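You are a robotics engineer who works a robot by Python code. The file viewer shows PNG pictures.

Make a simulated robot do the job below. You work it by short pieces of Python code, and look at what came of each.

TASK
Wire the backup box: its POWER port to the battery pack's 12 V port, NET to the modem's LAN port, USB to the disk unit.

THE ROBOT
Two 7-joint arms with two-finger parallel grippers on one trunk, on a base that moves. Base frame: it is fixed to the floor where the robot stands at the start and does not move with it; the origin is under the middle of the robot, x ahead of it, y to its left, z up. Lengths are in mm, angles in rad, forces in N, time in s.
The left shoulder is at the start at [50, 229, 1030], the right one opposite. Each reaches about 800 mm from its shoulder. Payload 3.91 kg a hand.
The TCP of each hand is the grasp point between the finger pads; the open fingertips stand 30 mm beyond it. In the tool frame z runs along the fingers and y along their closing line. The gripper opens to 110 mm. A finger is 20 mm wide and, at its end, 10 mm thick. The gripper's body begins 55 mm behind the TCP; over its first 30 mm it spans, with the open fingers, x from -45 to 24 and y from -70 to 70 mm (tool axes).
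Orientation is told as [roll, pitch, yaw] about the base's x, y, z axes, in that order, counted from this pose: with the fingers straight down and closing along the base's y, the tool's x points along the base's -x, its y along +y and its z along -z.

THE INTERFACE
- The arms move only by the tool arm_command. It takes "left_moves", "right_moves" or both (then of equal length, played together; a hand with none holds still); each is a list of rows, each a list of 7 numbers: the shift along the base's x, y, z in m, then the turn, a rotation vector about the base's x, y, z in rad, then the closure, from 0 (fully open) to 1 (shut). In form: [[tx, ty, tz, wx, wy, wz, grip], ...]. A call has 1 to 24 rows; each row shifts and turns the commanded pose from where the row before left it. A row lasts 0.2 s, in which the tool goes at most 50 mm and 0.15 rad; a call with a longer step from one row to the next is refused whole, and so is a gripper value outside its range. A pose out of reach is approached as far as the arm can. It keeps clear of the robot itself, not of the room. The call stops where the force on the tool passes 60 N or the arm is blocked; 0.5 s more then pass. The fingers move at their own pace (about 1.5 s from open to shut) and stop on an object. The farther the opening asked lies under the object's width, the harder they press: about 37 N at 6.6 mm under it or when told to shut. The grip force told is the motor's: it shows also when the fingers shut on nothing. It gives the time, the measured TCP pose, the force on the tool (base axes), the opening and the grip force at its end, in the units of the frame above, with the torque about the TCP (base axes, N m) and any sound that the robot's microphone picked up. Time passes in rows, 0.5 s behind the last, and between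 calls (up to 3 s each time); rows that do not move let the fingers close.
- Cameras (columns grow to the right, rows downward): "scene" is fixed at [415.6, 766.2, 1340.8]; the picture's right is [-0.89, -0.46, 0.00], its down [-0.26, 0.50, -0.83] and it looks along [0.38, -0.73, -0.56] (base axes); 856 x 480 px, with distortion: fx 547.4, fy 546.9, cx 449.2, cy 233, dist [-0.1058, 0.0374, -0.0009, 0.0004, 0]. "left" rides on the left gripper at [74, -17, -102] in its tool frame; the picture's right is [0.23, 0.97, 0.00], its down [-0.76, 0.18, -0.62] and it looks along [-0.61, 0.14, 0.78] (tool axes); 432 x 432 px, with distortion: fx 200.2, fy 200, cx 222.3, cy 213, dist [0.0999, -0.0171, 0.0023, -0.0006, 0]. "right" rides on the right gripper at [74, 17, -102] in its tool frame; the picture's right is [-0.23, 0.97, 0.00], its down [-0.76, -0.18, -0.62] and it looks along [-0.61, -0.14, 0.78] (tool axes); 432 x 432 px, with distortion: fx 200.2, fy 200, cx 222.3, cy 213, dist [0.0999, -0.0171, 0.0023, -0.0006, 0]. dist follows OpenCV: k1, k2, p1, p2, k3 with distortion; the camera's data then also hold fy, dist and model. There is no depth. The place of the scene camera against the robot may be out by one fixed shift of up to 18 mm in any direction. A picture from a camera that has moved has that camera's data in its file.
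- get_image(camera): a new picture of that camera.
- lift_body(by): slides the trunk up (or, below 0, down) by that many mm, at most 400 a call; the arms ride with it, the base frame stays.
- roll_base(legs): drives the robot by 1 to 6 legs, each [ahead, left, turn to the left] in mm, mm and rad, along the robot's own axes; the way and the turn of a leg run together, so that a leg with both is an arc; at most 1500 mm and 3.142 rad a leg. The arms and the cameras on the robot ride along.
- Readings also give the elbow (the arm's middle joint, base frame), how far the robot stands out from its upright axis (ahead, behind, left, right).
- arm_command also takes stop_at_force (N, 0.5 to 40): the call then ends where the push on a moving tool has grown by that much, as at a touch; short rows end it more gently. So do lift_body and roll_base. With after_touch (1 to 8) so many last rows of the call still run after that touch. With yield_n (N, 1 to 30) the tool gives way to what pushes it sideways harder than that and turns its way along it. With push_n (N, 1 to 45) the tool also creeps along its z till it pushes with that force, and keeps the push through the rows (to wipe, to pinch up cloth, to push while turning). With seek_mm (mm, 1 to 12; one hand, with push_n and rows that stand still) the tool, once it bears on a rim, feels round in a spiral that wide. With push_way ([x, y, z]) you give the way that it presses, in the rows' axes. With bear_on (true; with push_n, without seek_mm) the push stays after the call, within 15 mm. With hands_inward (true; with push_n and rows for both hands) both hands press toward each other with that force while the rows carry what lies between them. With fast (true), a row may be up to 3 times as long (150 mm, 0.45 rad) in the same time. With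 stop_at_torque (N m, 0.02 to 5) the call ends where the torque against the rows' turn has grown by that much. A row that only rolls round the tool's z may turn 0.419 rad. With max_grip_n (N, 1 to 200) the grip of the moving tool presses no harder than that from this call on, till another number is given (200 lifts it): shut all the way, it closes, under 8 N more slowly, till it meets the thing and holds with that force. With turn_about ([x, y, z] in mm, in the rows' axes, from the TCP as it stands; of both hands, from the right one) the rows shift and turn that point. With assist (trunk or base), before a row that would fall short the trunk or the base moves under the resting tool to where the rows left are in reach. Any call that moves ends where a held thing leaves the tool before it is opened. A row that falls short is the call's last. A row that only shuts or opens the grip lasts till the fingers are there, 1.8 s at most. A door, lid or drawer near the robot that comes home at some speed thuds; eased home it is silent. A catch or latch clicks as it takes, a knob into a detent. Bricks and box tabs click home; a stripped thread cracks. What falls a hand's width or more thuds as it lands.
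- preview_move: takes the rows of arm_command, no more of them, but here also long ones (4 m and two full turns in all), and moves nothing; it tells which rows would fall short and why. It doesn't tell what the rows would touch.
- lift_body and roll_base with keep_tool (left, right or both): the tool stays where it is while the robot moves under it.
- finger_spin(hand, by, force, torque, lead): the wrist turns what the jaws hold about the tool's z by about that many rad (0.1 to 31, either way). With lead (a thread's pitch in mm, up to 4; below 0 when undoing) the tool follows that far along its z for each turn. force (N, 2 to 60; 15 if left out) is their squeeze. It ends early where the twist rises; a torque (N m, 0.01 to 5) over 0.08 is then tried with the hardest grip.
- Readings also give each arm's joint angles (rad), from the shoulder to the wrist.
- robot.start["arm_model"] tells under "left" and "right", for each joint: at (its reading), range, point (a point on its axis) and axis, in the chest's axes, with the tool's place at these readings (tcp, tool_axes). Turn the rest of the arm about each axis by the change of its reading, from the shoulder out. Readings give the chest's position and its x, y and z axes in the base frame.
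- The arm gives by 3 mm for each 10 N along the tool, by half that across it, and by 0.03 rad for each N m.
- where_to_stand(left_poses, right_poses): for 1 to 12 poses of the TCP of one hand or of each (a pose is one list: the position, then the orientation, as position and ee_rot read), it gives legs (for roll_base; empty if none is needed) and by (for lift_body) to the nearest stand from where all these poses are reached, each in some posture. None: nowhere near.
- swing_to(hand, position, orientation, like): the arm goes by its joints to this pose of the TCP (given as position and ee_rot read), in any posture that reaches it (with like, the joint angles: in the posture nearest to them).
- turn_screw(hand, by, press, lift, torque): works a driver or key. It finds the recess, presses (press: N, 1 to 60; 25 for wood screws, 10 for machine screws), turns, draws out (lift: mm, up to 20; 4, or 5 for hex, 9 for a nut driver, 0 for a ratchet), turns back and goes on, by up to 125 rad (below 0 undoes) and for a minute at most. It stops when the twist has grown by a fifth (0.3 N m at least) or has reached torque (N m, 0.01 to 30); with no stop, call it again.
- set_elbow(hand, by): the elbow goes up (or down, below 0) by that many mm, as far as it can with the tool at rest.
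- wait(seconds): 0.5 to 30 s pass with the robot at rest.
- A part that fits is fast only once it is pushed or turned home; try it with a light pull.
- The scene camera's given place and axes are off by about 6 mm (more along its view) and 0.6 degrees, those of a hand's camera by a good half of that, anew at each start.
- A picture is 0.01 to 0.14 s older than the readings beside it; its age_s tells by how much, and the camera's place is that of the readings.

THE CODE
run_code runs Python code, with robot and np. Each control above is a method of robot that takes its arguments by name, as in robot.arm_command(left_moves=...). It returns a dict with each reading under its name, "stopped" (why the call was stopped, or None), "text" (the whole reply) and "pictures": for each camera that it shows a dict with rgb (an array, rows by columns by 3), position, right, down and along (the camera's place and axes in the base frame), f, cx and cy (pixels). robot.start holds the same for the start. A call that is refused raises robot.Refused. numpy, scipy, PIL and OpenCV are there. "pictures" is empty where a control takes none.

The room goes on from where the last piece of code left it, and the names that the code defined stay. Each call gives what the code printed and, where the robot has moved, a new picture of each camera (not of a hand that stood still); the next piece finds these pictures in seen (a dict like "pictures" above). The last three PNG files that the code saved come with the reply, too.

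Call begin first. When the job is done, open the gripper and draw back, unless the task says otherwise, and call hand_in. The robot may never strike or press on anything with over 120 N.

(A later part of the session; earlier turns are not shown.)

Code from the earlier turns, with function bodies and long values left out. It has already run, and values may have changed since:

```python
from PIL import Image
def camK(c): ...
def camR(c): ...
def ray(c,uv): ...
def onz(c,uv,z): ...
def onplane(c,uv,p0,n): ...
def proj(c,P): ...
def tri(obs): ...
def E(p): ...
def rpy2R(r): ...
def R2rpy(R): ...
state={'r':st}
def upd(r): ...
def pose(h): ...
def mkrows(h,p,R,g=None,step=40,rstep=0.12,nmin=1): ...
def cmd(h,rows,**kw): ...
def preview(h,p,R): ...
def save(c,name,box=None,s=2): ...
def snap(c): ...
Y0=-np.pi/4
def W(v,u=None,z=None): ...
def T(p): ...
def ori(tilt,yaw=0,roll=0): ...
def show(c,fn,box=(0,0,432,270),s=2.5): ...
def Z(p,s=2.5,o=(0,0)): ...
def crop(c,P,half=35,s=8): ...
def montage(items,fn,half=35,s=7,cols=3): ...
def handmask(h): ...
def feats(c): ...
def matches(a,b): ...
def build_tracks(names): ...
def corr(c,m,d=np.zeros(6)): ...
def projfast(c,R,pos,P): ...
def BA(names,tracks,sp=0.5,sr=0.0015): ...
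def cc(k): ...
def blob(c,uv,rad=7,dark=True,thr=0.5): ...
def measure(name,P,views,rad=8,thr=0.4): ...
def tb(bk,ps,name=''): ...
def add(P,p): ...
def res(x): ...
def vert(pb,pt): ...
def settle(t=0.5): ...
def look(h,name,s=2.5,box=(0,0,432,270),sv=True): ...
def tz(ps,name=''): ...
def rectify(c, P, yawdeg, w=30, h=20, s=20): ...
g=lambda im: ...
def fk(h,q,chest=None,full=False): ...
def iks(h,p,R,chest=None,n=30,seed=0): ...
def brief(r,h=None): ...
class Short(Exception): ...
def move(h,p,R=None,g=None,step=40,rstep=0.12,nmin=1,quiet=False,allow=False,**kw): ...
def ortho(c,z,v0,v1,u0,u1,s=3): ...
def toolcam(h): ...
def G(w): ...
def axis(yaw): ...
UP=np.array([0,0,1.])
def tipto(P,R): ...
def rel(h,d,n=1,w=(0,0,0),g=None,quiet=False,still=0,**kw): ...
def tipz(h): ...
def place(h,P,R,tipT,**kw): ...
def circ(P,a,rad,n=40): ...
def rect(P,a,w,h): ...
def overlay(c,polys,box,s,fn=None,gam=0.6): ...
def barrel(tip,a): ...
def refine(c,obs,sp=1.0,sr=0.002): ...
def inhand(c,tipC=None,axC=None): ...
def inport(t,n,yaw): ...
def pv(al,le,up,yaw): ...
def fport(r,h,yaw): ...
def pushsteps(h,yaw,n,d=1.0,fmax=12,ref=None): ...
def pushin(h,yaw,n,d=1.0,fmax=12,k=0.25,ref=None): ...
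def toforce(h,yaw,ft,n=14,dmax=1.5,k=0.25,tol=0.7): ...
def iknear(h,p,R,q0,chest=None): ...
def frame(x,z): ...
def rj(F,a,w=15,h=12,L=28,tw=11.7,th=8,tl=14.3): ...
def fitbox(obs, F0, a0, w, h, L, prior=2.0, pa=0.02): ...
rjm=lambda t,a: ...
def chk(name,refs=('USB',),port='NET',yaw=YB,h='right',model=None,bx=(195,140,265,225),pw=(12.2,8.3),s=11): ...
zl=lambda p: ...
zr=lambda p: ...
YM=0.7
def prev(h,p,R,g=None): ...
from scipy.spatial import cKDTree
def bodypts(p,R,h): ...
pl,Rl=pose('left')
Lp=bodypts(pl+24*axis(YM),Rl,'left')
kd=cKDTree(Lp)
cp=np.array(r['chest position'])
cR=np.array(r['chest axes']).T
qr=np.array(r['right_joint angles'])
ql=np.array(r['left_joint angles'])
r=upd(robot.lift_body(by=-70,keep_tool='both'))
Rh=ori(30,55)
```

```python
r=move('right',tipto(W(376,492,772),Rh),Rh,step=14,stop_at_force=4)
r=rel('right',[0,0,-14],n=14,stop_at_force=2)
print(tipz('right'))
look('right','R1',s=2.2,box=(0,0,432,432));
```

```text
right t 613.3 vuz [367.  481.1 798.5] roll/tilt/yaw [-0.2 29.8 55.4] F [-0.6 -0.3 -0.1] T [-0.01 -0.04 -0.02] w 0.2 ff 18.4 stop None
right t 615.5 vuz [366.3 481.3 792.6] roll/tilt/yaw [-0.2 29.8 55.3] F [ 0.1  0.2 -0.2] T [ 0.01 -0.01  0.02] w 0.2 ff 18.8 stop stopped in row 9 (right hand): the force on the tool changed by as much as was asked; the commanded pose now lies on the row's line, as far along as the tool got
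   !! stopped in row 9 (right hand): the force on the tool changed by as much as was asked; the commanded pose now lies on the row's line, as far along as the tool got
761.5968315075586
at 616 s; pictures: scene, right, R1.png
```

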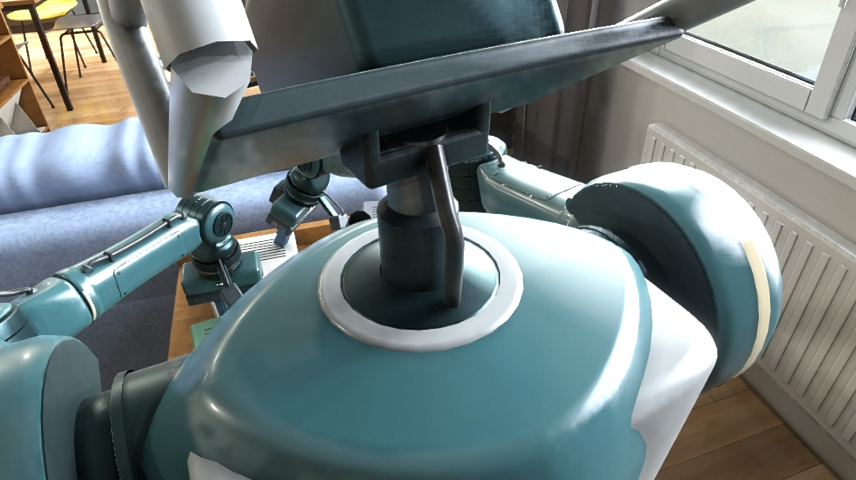

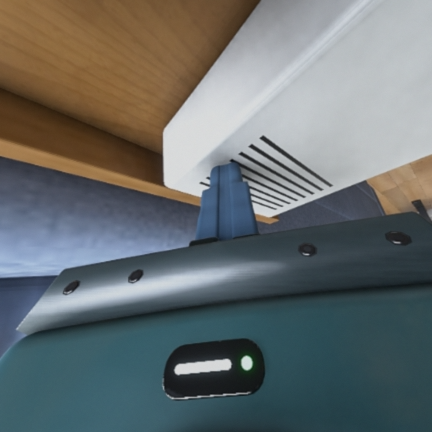

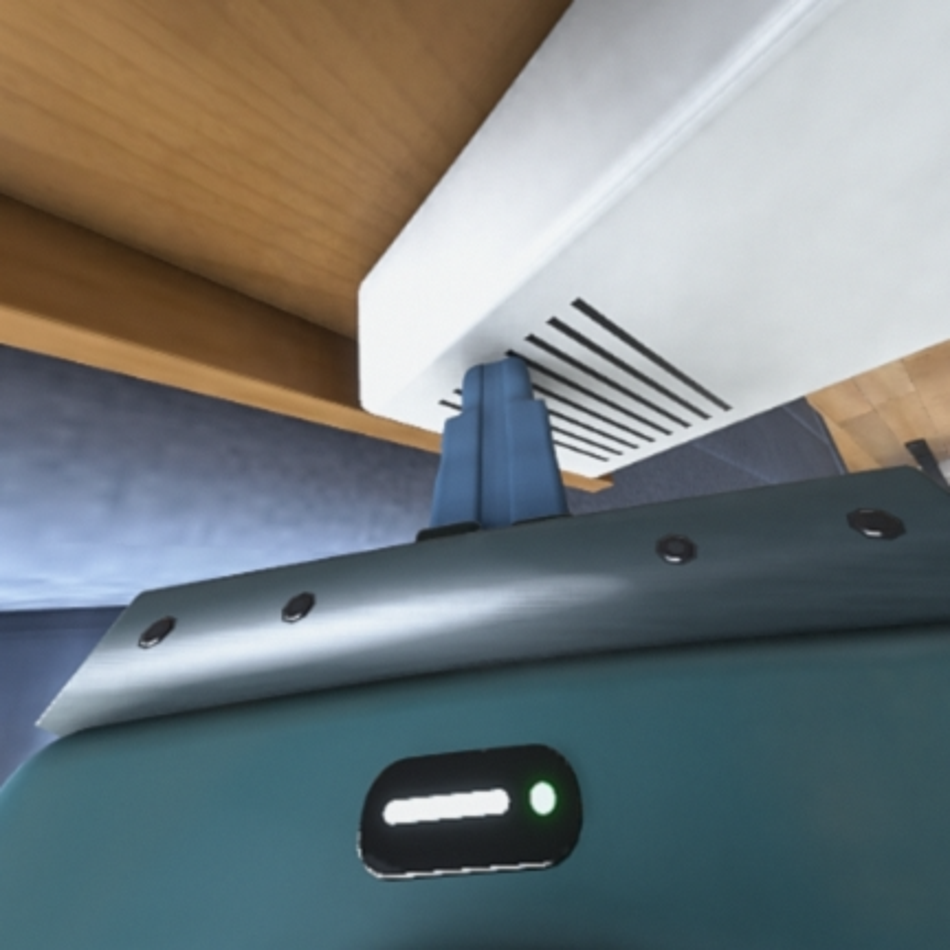

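```python
for i in range(10):
    r=rel('right',[0,0,-1.0],still=4,quiet=True); f=fport(r,'right',YM); print(i,f,np.round(T(pose('right')[0]),1))
    if f[2]>17: break
r=settle(1.5); print(fport(r,'right',YM))
chk('c1',refs=('PHONE',),port='LAN',yaw=YM,h='left',model=rjm,bx=(180,160,260,240));
print(fport(state['r'],'right',YM))
```

```text
0 [0.  0.  3.1] [366.2 481.3 792.6]
1 [-0.2  0.4  3.9] [366.3 481.3 792.6]
2 [-0.2 -0.9  4.9] [366.3 481.3 792.6]
3 [-1.2 -1.5  6.5] [366.2 481.2 792.6]
4 [-2.   0.   8.1] [366.2 481.2 792.5]
5 [-2.2 -1.  12.2] [366.2 481.2 792.5]
6 [-3.1 -1.7 11.2] [366.2 481.2 792.5]
7 [-2.9 -2.3 13.4] [366.2 481.2 792.5]
8 [-2.9 -2.3 14.6] [366.2 481.2 792.5]
9 [-3.9 -2.6 15.8] [366.1 481.1 792.5]
[-4.  -3.1 16.8]
c1 resid [array([ 1.67, -0.12])] tip rel [-8.813 -0.774  2.26 ] unrefined [-8.844  0.297  1.837] axis deg [0.5 0. ]
[-4.5 -2.7 16.2]
at 629 s; pictures: scene, c1.png
```

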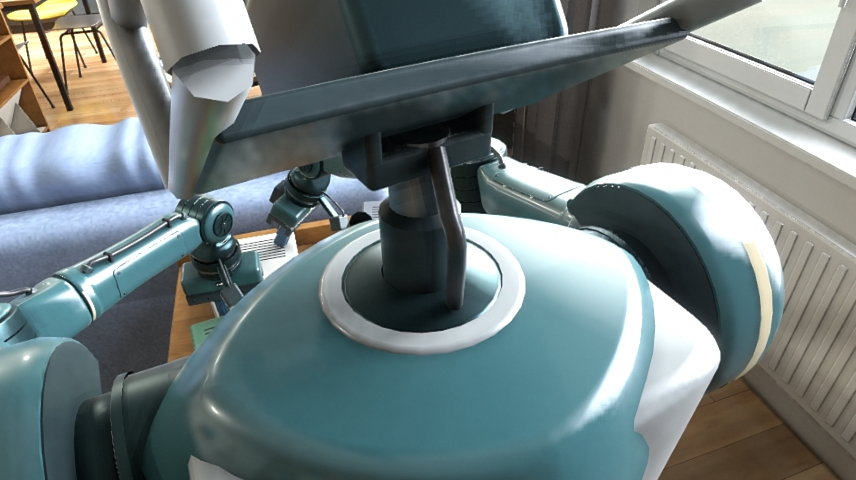

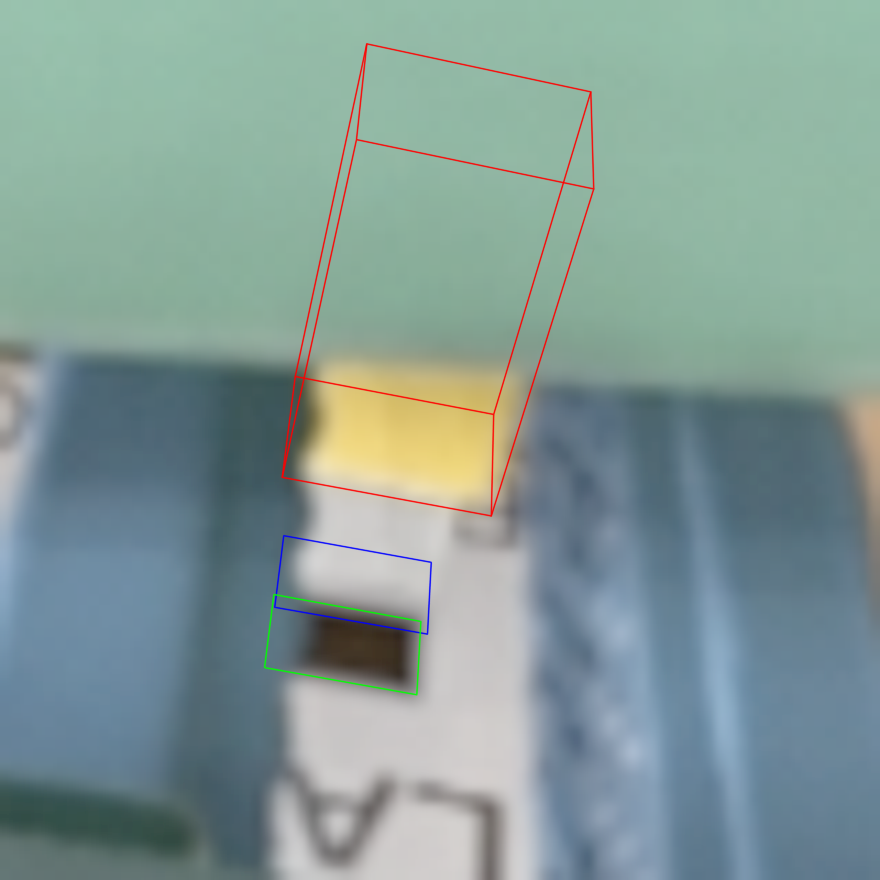

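```python
for i in range(4):
    f=fport(state['r'],'right',YM)
    if f[0]>0.5 and abs(f[1])<1: break
    r=rel('right',pv(np.clip(0.25*(f[0]-1.5),-1,1),np.clip(0.25*f[1],-1,1),-0.6,YM),still=4,quiet=True); print(fport(r,'right',YM))
r=rel('left',pv(5.8,0.3,-2.0,YM),n=4,still=3)
chk('c1',refs=('PHONE',),port='LAN',yaw=YM,h='left',model=rjm,bx=(180,160,260,240));
print(fport(state['r'],'right',YM))
```

```text
[-1.9 -3.5 17.6]
[-0.1 -0.2 18.9]
[-0.1  0.2 18.2]
[ 1.3  0.2 19.8]
left t 635.5 vuz [213.9 574.1 757.5] roll/tilt/yaw [0.1 4.9 0.7] F [-0.4 -0.1  1.2] T [0.02 0.02 0.03] w 14.9 ff 36.8 stop None
c1 resid [array([-0.71, -0.5 ])] tip rel [-2.572 -0.125 -0.358] unrefined [-2.869 -0.631 -0.452] axis deg [0.5 0.1]
[ 1.5  0.2 19.3]
at 636 s; pictures: scene, left, c1.png
```

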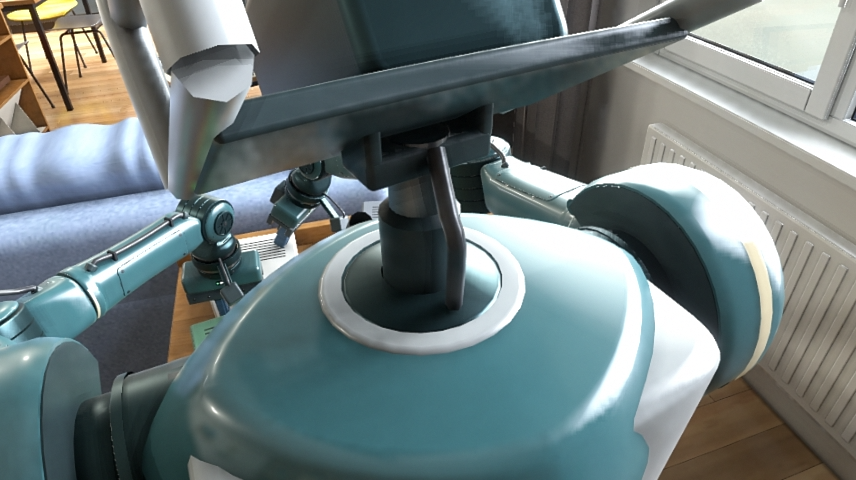

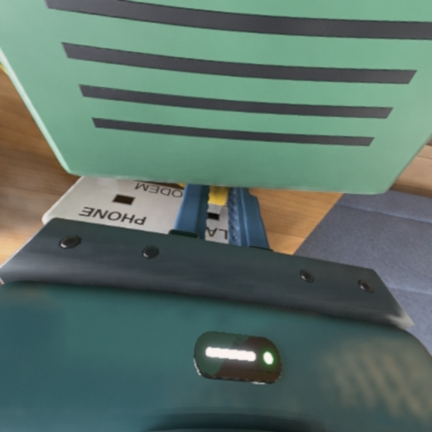

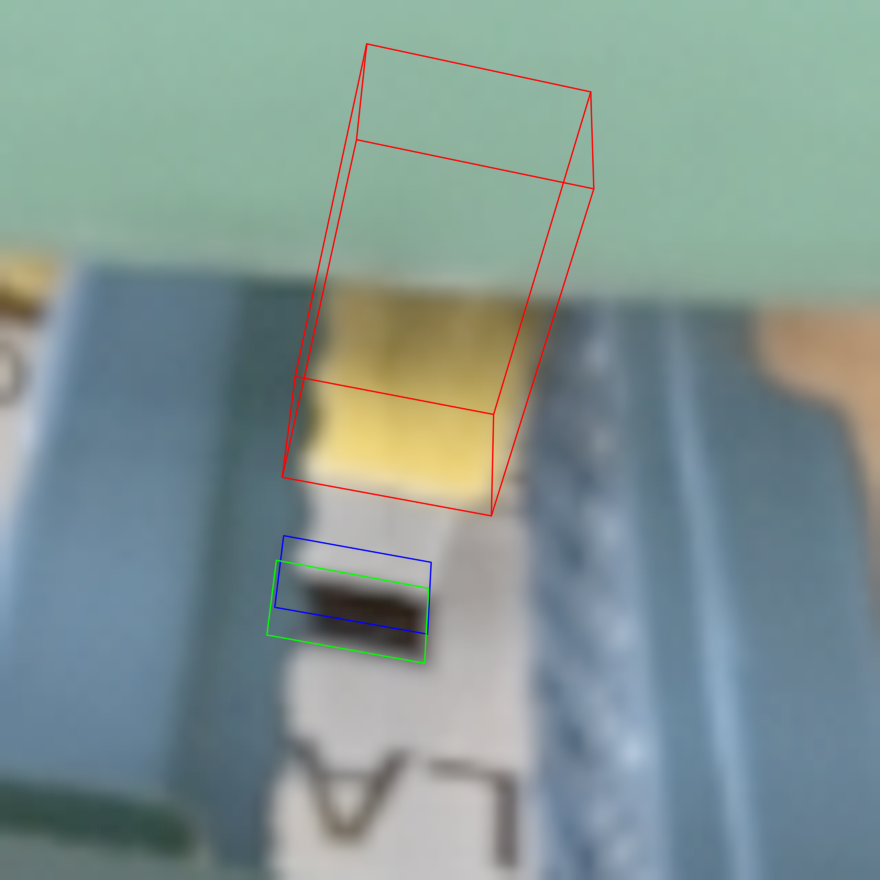

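```python
p0L=pose('left')[0].copy()
r=rel('left',pv(12,0,0,YM),n=12,stop_at_force=3)
q=pose('left')[0]-p0L; print(np.round([q@axis(YM),q@axis(YM+90),q[2]],1), fport(settle(),'left',YM), fport(state['r'],'right',YM))
chk('c1',refs=('PHONE',),port='LAN',yaw=YM,h='left',model=rjm,bx=(180,160,260,240));
```

```text
left t 638.3 vuz [222.3 573.7 757.3] roll/tilt/yaw [0.1 5.1 0.8] F [-0.1  0.6  2.4] T [ 0.02 -0.09  0.  ] w 15.0 ff 37.2 stop stopped in row 9 (left hand): the force on the tool changed by as much as was asked; the commanded pose now lies on the row's line, as far along as the tool got
   !! stopped in row 9 (left hand): the force on the tool changed by as much as was asked; the commanded pose now lies on the row's line, as far along as the tool got
[ 8.5 -0.5 -0.2] [1.9 1.1 2.9] [-1.3  0.9  3.7]
c1 resid [array([2.07, 0.67])] tip rel [ 5.445  0.297 -0.163] unrefined [ 5.849  1.602 -0.303] axis deg [0.4 0.2]
at 639 s; pictures: scene, left, c1.png
```

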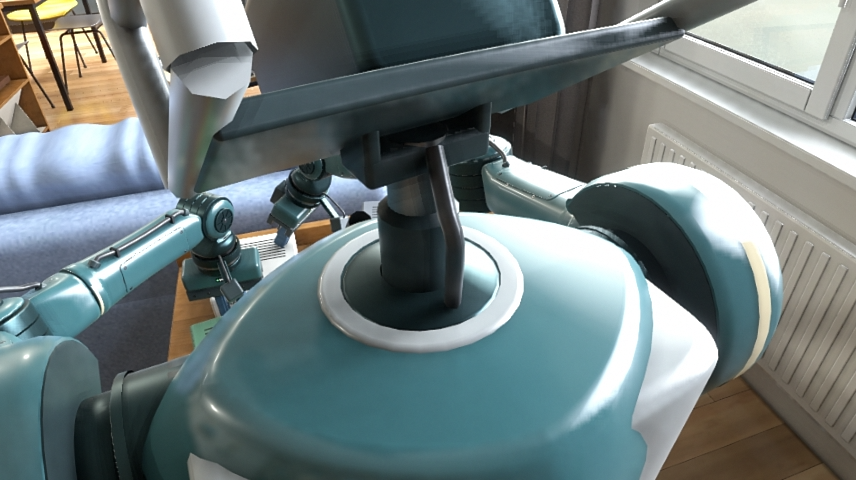

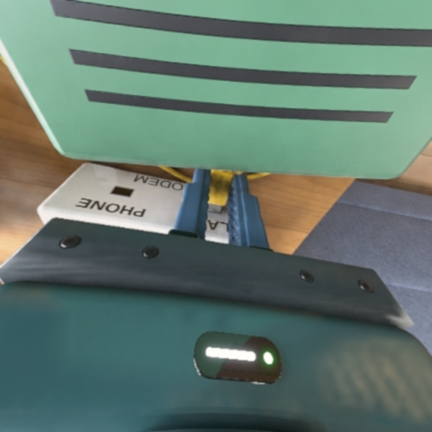

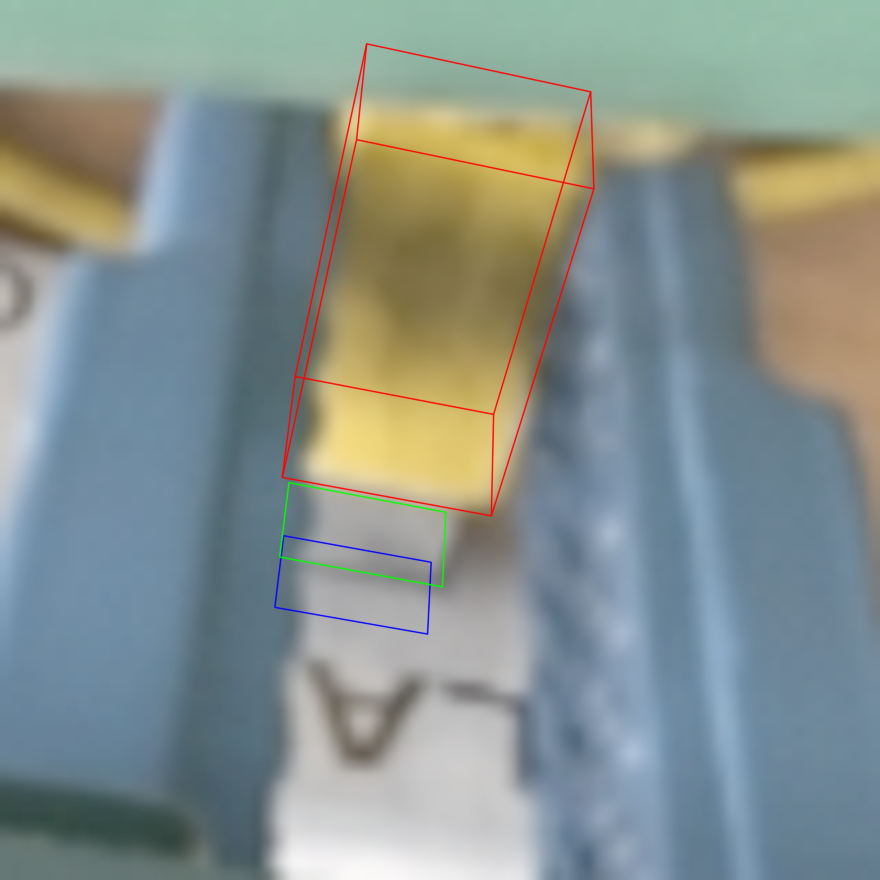

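```python
def hold(h,fz,yaw,fa=1.5,n=12):
    f=fport(settle(),h,yaw)
    for i in range(n):
        if f[2]>fz and abs(f[0]-fa)<1.5 and abs(f[1])<1.5: break
        dz=-np.clip(0.4*(fz+1-f[2]),-1,2.0)
        r=rel(h,pv(np.clip(0.25*(f[0]-fa)+0.18*dz,-1.2,1.2),np.clip(0.25*f[1]+0.12*dz,-1.2,1.2),dz,yaw),still=4,quiet=True); f=fport(r,h,yaw); print('hold',f)
hold('right',18,YM)
print(fport(settle(),'left',YM))
pushin('left',YM,8,d=1.0,fmax=9,ref=p0L); print(fport(state['r'],'right',YM))
```

```text
hold [-0.5 -0.3  6.8]
hold [2.  1.  9.3]
hold [ 2.6  0.8 10.9]
hold [ 1.5 -0.8 15.1]
hold [ 2.  -0.7 15.9]
hold [ 0.8 -1.1 17.6]
hold [ 1.2  1.  18.4]
[-0.8  1.9  2.8]
0 d [6.4 0.6 1.3] F [-2.1 -1.3  0.4] T [ 0.01  0.06 -0.04] []
1 d [ 7.8 -0.5  0. ] F [-2.3  0.6  1. ] T [0.   0.08 0.02] []
2 d [ 8.5 -0.1 -0.8] F [-2.9  0.2  0. ] T [0.   0.1  0.01] []
3 d [ 8.5 -0.1 -0.8] F [-4.2  0.4 -0.9] T [0.01 0.11 0.01] []
4 d [ 9.5  0.3 -0.3] F [-2.  -0.3 -0.3] T [0.02 0.1  0.05] []
5 d [11.  -0.1 -0.3] F [-3.5  1.1  2.4] T [0.04 0.07 0.04] []
6 d [11.5 -0.1 -0.2] F [-5.4  1.1  0.3] T [0.02 0.15 0.03] []
7 d [12.5 -0.6 -0.1] F [-6.6  1.6  1.3] T [0.02 0.13 0.  ] []
[ 2.   0.1 18.9]
at 657 s; pictures: scene, left
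```

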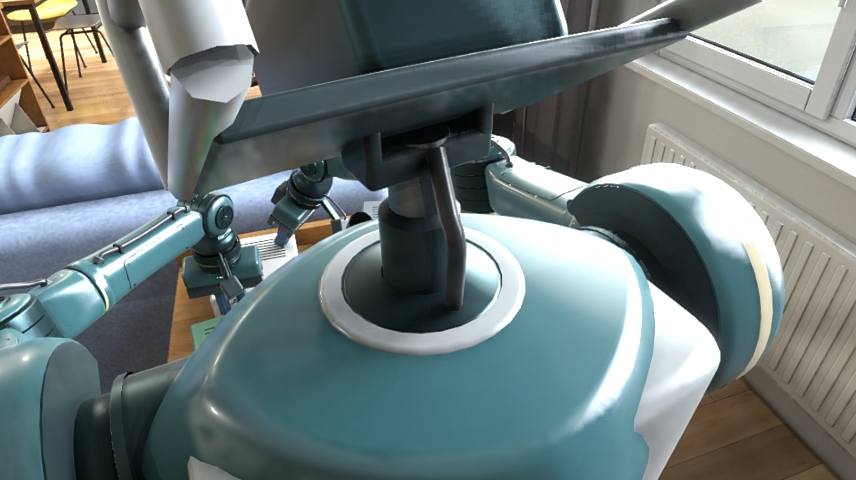

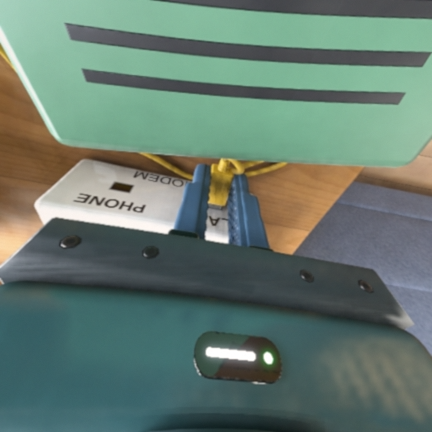

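```python
pushin('left',YM,8,d=1.0,fmax=13,ref=p0L); print(fport(state['r'],'right',YM))
chk('c1',refs=('PHONE',),port='LAN',yaw=YM,h='left',model=rjm,bx=(180,150,260,230));
```

```text
0 d [13.1 -0.2  1.5] F [-7.  -0.3  0.3] T [-0.    0.21 -0.02] []
1 d [13.4 -0.2  1.6] F [-9.1  0.2 -0.1] T [-0.04  0.3  -0.03] []
2 d [14.3 -1.9  0.4] F [-11.5   0.6   1.2] T [-0.02  0.29  0.04] []
3 d [16.3  0.2  0.6] F [-8.8 -0.4  0.6] T [0.02 0.27 0.01] []
4 d [17.7 -0.   0.2] F [-8.6 -0.5 -0.4] T [0.   0.28 0.01] ['heard: snap']
5 d [17.7 -0.   0.2] F [-8.6 -0.2 -0.5] T [-0.    0.29  0.04] []
6 d [17.7  0.8  0. ] F [-10.    0.4   0.3] T [0.01 0.29 0.01] []
7 d [17.8  0.7  0. ] F [-12.2   1.6   2.3] T [0.   0.3  0.02] []
[ 2.6  0.5 17.6]
c1 resid [array([0.7 , 1.35])] tip rel [15.672 -0.032 -0.663] unrefined [16.42   0.488 -0.259] axis deg [ 0.5 -0.9]
at 666 s; pictures: scene, left, c1.png
```

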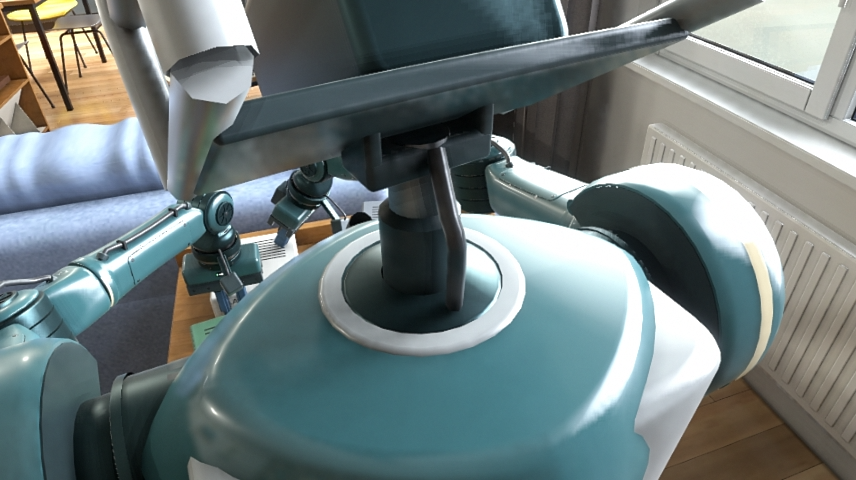

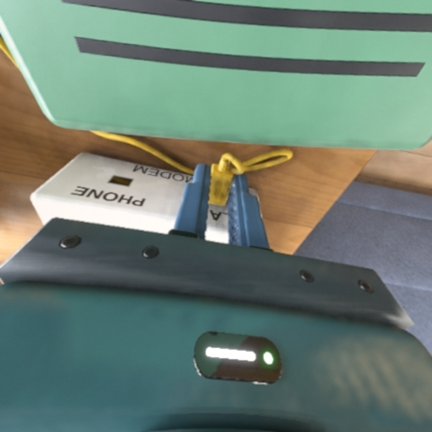

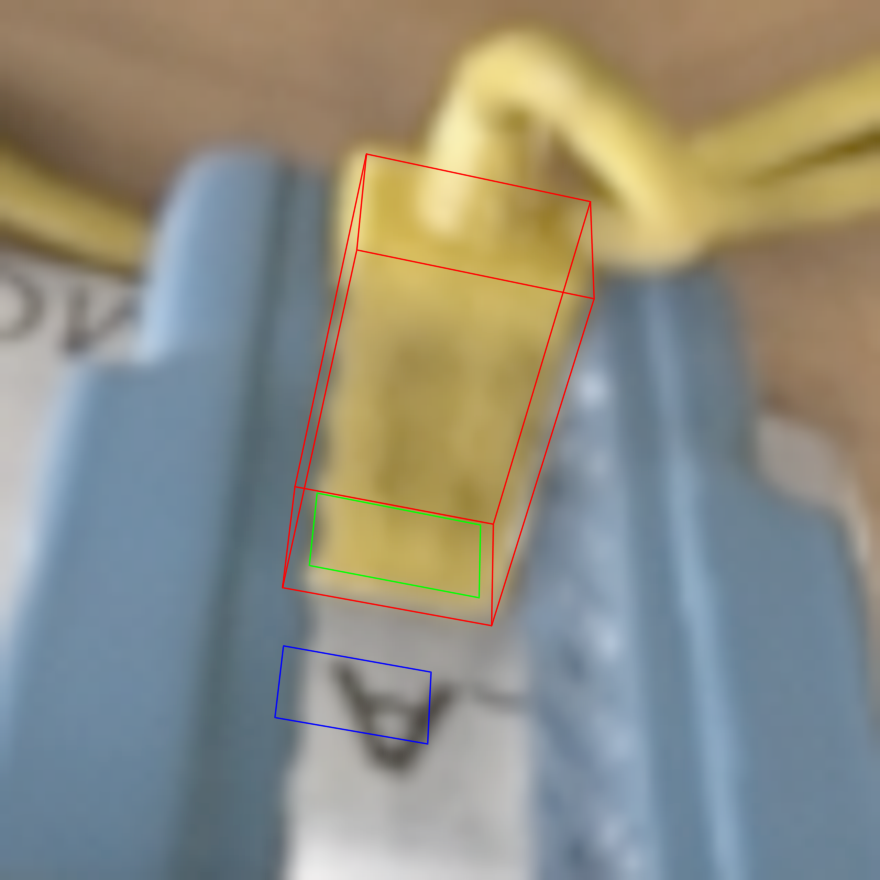

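```python
toforce('left',YM,3.0); toforce('left',YM,-5); toforce('left',YM,0)
q=pose('left')[0]-p0L; print(np.round([q@axis(YM),q@axis(YM+90),q[2]],1))
r=rel('left',[0,0,0],n=4,g=G(26))
look('left','L1',s=6,box=(150,120,310,250));
```

```text
[(0.0, [-8.3, 0.7, -0.2]), (-0.1, [-3.9, -1.0, 0.6]), (-0.2, [2.2, 0.8, -1.1]), (-0.2, [1.7, 0.5, -3.0]), (-0.4, [2.9, 0.0, -2.2])]
[(0.1, [-2.8, 0.3, 0.2]), (0.1, [-2.8, 0.4, 0.4]), (0.2, [-5.6, 1.9, -0.5])]
[(-0.1, [-3.5, 1.3, 1.1]), (-0.2, [2.7, 0.8, -0.4]), (-0.1, [-1.0, -2.7, -0.7]), (-0.2, [1.4, 0.7, -1.7]), (-0.1, [-3.6, 2.8, -0.2]), (-0.3, [2.7, 0.7, -0.8]), (-0.2, [-0.7, -0.6, -0.6]), (-0.2, [-1.1, -1.5, -0.2]), (-0.2, [-0.2, 0.2, -0.1])]
[17.3  0.6 -0.1]
left t 689.6 vuz [233.  574.8 758.4] roll/tilt/yaw [-0.1  4.9  0.7] F [ 0.1 -0.4  0. ] T [-0.02 -0.01  0.03] w 25.8 ff 0.2 stop None
at 690 s; pictures: scene, left, L1.png
```

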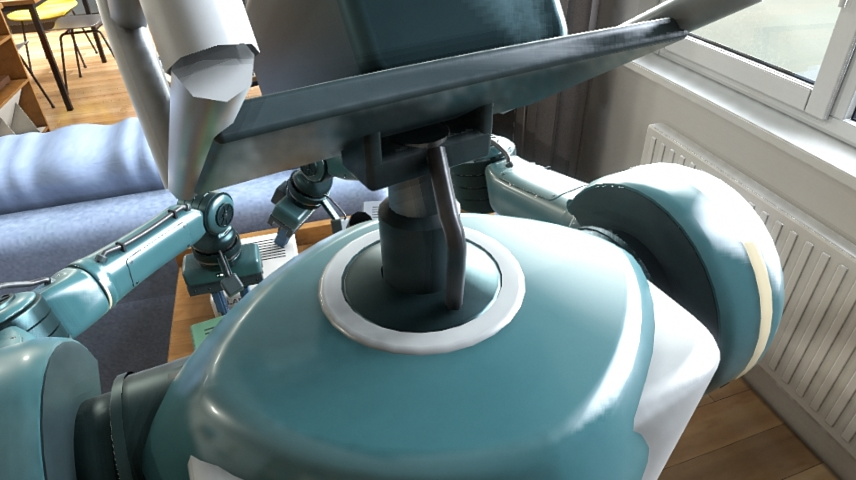

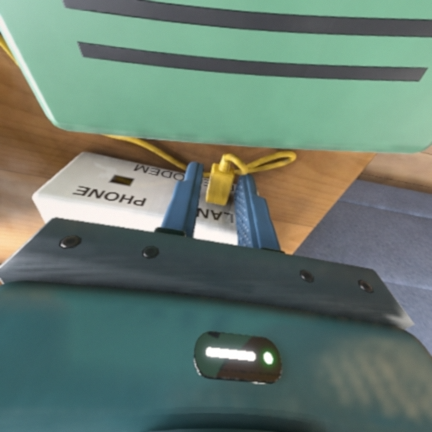

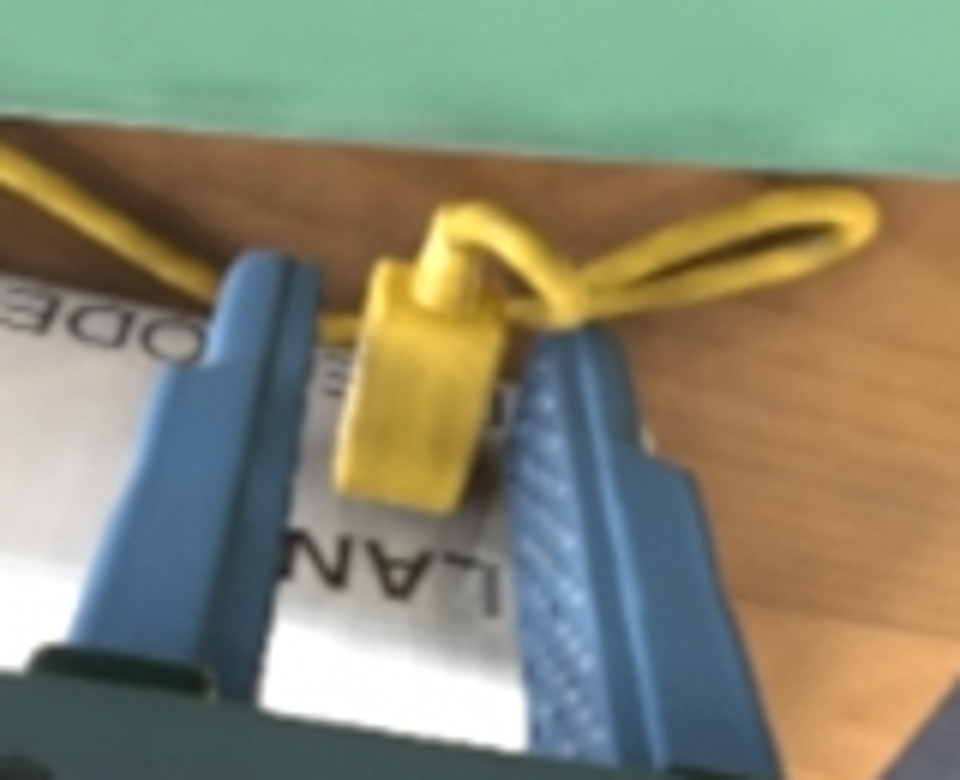

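```python
r=rel('left',pv(-5,0,30,YM),n=5)
r=rel('left',pv(-10,20,70,YM),n=4)
r=rel('right',[0,0,16],n=4)
r=rel('right',pv(-10,-10,70,YM),n=4)
look('left','L1',s=2.2,box=(0,0,432,432));
```

```text
left t 691.5 vuz [226.6 574.2 787.5] roll/tilt/yaw [-0.1  4.9  0.7] F [ 0.6 -0.8 -0.6] T [-0.01 -0.   -0.01] w 25.8 ff 0.0 stop None
left t 692.9 vuz [215.6 594.5 856.5] roll/tilt/yaw [0.  4.9 0.7] F [ 0.4 -0.1 -0.5] T [-0.01  0.04 -0.01] w 25.8 ff 0.1 stop None
right t 694.2 vuz [364.9 479.3 795.4] roll/tilt/yaw [-0.6 30.9 55.5] F [ 0.4 -0.4  0.3] T [0.04 0.   0.  ] w 0.2 ff 18.7 stop None
right t 695.3 vuz [354.  469.7 865.8] roll/tilt/yaw [-0.6 30.9 55.5] F [-0.2  0.4 -0.3] T [-0.01 -0.04 -0.01] w 0.2 ff 19.1 stop None
at 696 s; pictures: scene, right, left, L1.png
```

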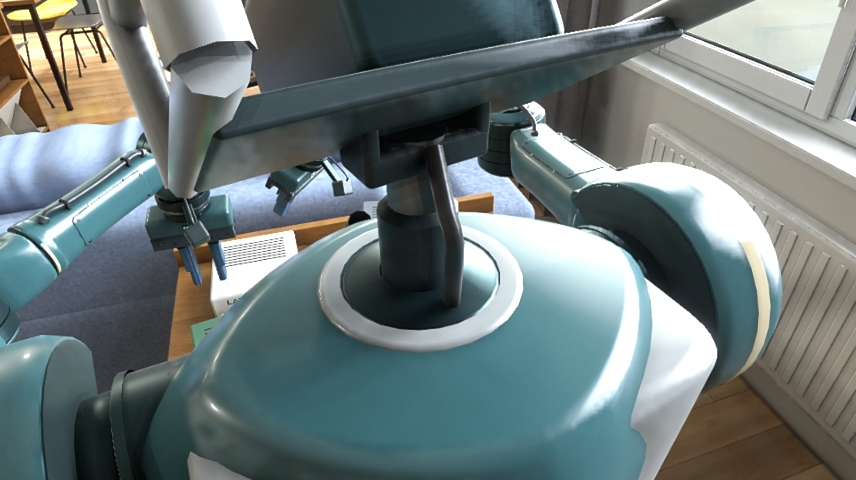

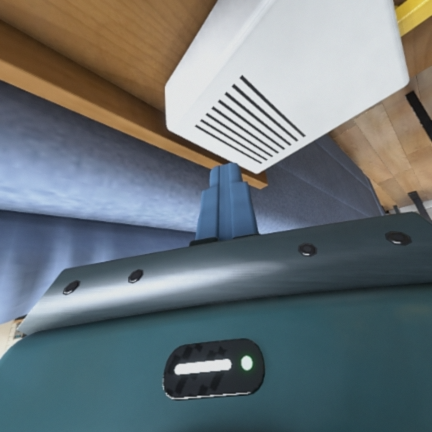

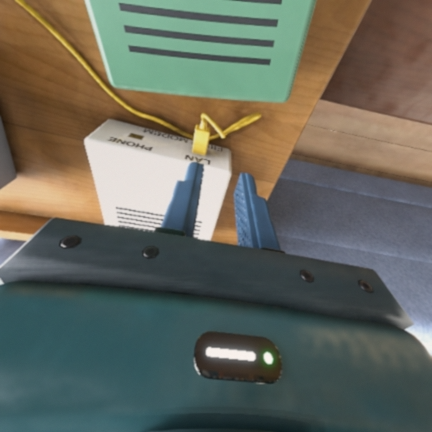

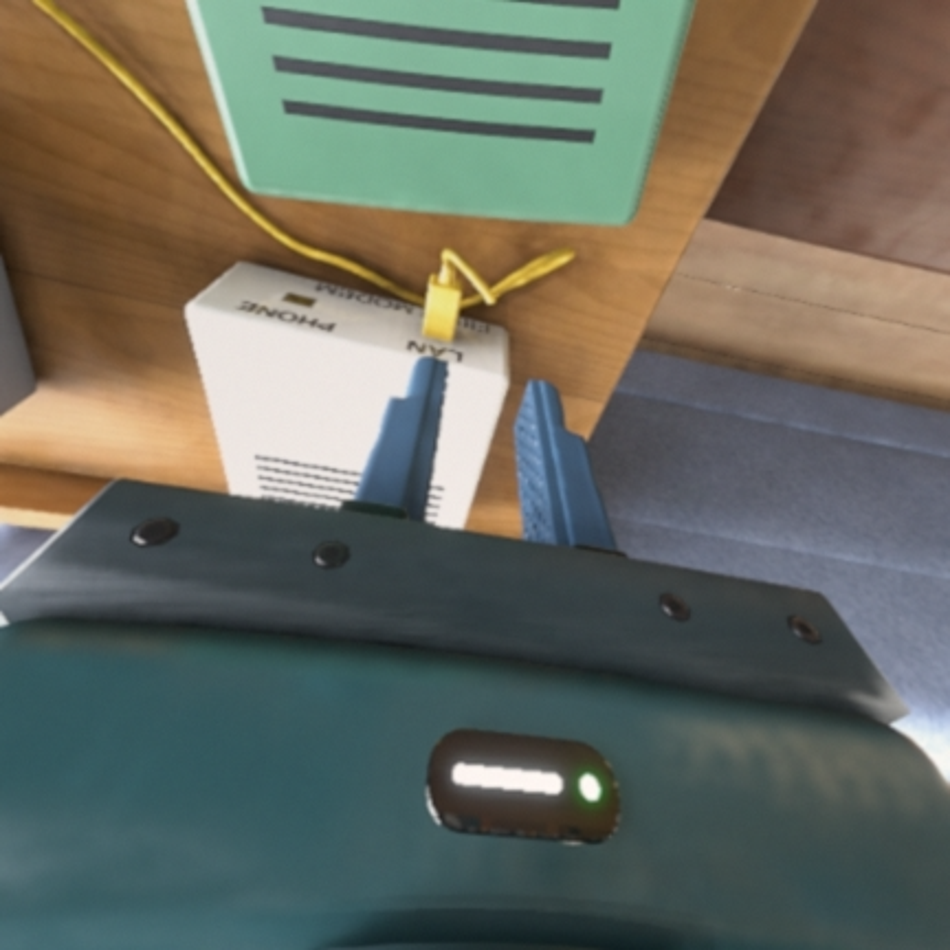

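```python
r=upd(robot.lift_body(by=70))
move('right',W(230,330,940),ori(20,10),g=0.0,step=30)
move('left',W(220,600,930),ori(15,0),g=0.0,step=30)
def baseT():
    x,y,hd=state['r']['robot x, y, heading']; return T(np.array([x,y,0.]))[:2], np.degrees(hd-Y0)
print(baseT())
def gobase(v,u,hdg,**kw):
    (v0,u0),h0=baseT(); d=np.array([v-v0,u-u0]); c,s=np.cos(np.radians(h0)),np.sin(np.radians(h0))
    legs=[[float(c*d[0]+s*d[1]),float(-s*d[0]+c*d[1]),0.]]
    if abs(hdg-h0)>1: legs.append([0.,0.,float(np.radians(hdg-h0))])
    r=upd(robot.roll_base(legs=legs,**kw)); print(legs,r['stopped'],baseT()); return r
gobase(-412,300,0)
for h in ('left','right'): brief(state['r'],h)
```

```text
right t 699.1 vuz [230.4 328.2 941.4] roll/tilt/yaw [ 0.2 20.4  9.9] F [-0.2  0.2 -0.2] T [ 0.01  0.02 -0.02] w 109.5 ff 0.0 stop None
left t 700.9 vuz [220.1 599.9 931. ] roll/tilt/yaw [ 0.  15.  -0.3] F [ 0.  -0.4  0.4] T [ 0.03 -0.06 -0.01] w 109.9 ff 0.1 stop None
(array([-311.198,  383.888]), np.float64(10.049574497019783))
[[-113.89423031740488, -65.01116220262082, 0.0], [0.0, 0.0, -0.1753981633974483]] None (array([-416.627,  297.975]), np.float64(0.2519962002827041))
left t 703.0 vuz [147.8 420.6 931.5] roll/tilt/yaw [  0.1  15.  -10.1] F [-0.1 -0.  -0.2] T [-0.01 -0.06 -0.01] w 109.9 ff 0.0 stop None
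right t 703.0 vuz [111.9 151.6 941.5] roll/tilt/yaw [ 0.1 19.9 -0. ] F [ 0.2 -0.1  0. ] T [0.01 0.05 0.01] w 109.5 ff 0.1 stop None
at 703 s; pictures: scene, right, left
```

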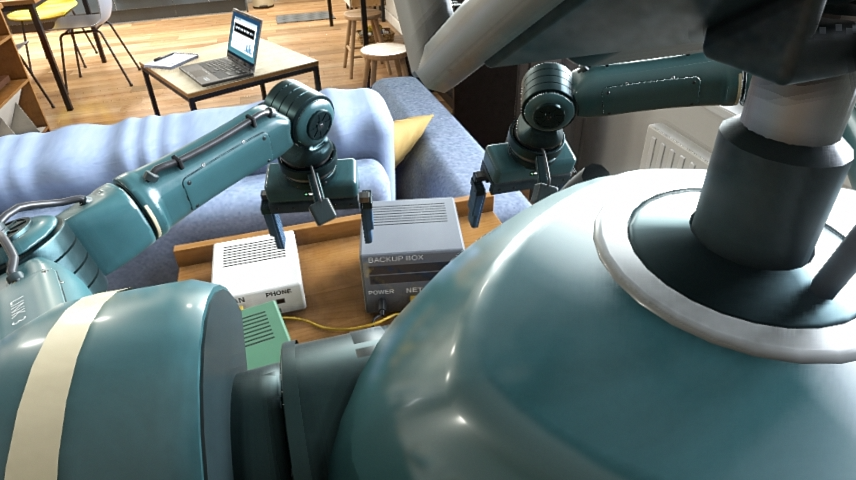

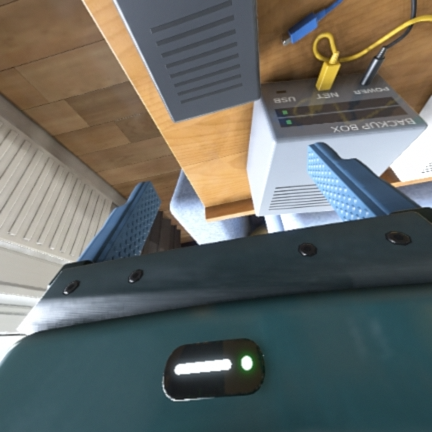

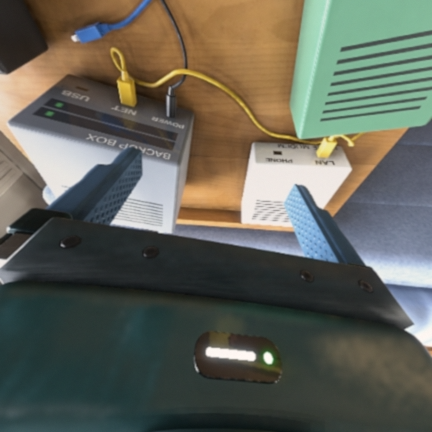

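```python
def camat(h,P,R,**kw): return move(h,np.array(P)-R@np.array([74,17 if h=='right' else -17,-102.]),R,**kw)
move('left',W(120,600,950),ori(10,0),step=40)
camat('right',W(20,300,960),ori(-5,0))
look('right','B1',sv=False); c=cc('B1')
Image.fromarray(ortho(c,703,-50,230,150,480,3)).save('o1.png')
```

```text
left t 704.5 vuz [119.9 597.8 949.6] roll/tilt/yaw [-0.2 10.1 -0.3] F [-0.1  0.9  0.4] T [-0.01  0.02 -0.01] w 109.9 ff 0.1 stop None
right t 706.2 vuz [ 83.7 283.3 851.8] roll/tilt/yaw [ 0.  -5.2  0. ] F [ 0.  -0.4  0.1] T [ 0.04  0.03 -0.01] w 109.5 ff 0.0 stop None
at 707 s; pictures: scene, right, left, o1.png
```

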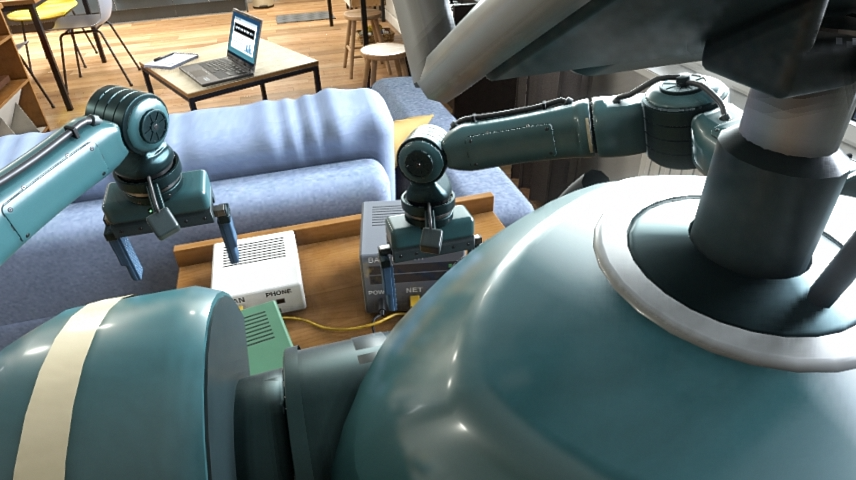

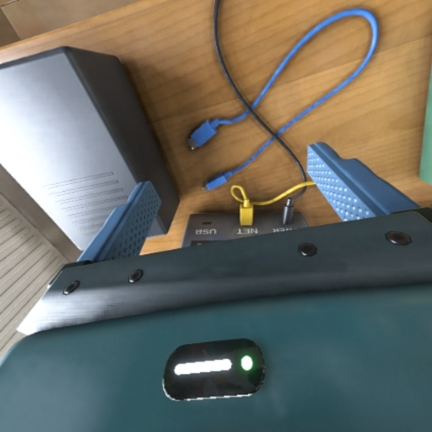

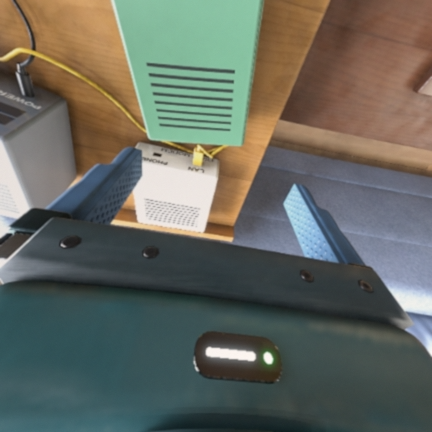

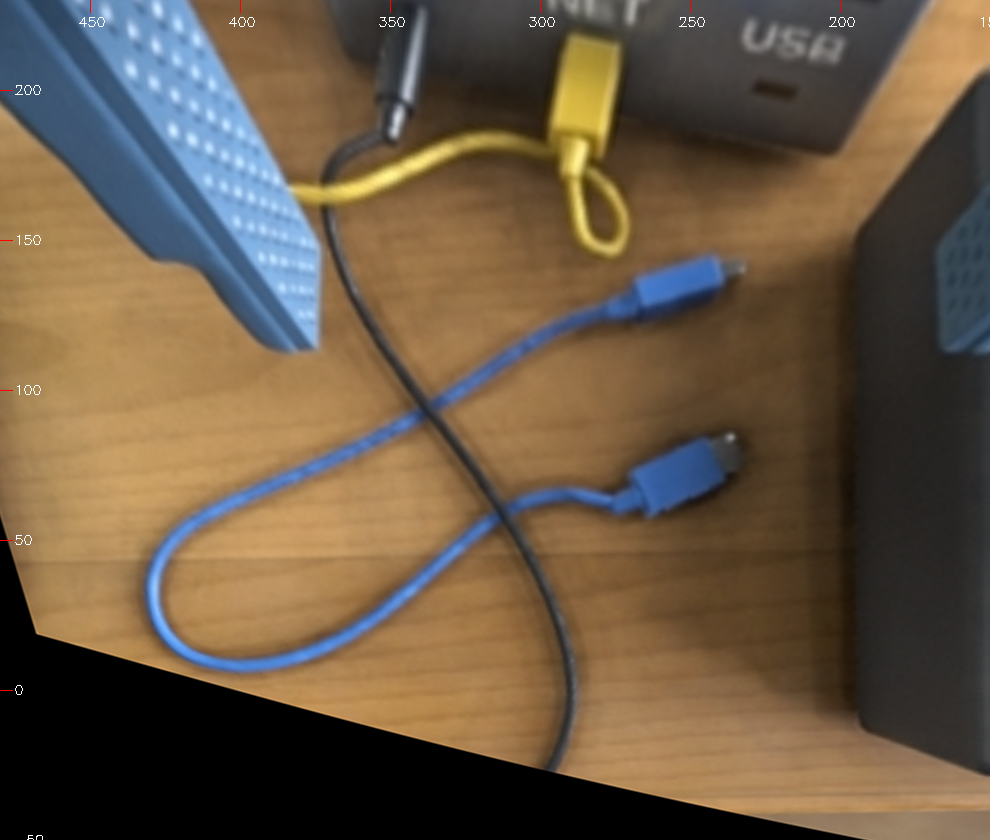

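```python
Rt=ori(22,16)
move('right',W(110,290,800),Rt,g=G(75),step=25)
look('right','B2',sv=False); c=cc('B2')
Image.fromarray(ortho(c,706,90,200,210,320,8)).save('o1.png'); show(c,'B2.png',(60,0,300,220),4)
```

```text
right t 708.2 vuz [111.2 289.8 798.8] roll/tilt/yaw [ 0.2 22.1 16.2] F [-0.   0.1  0.1] T [-0.01 -0.04  0.02] w 74.4 ff 0.0 stop None
at 709 s; pictures: scene, right, o1.png, B2.png
```

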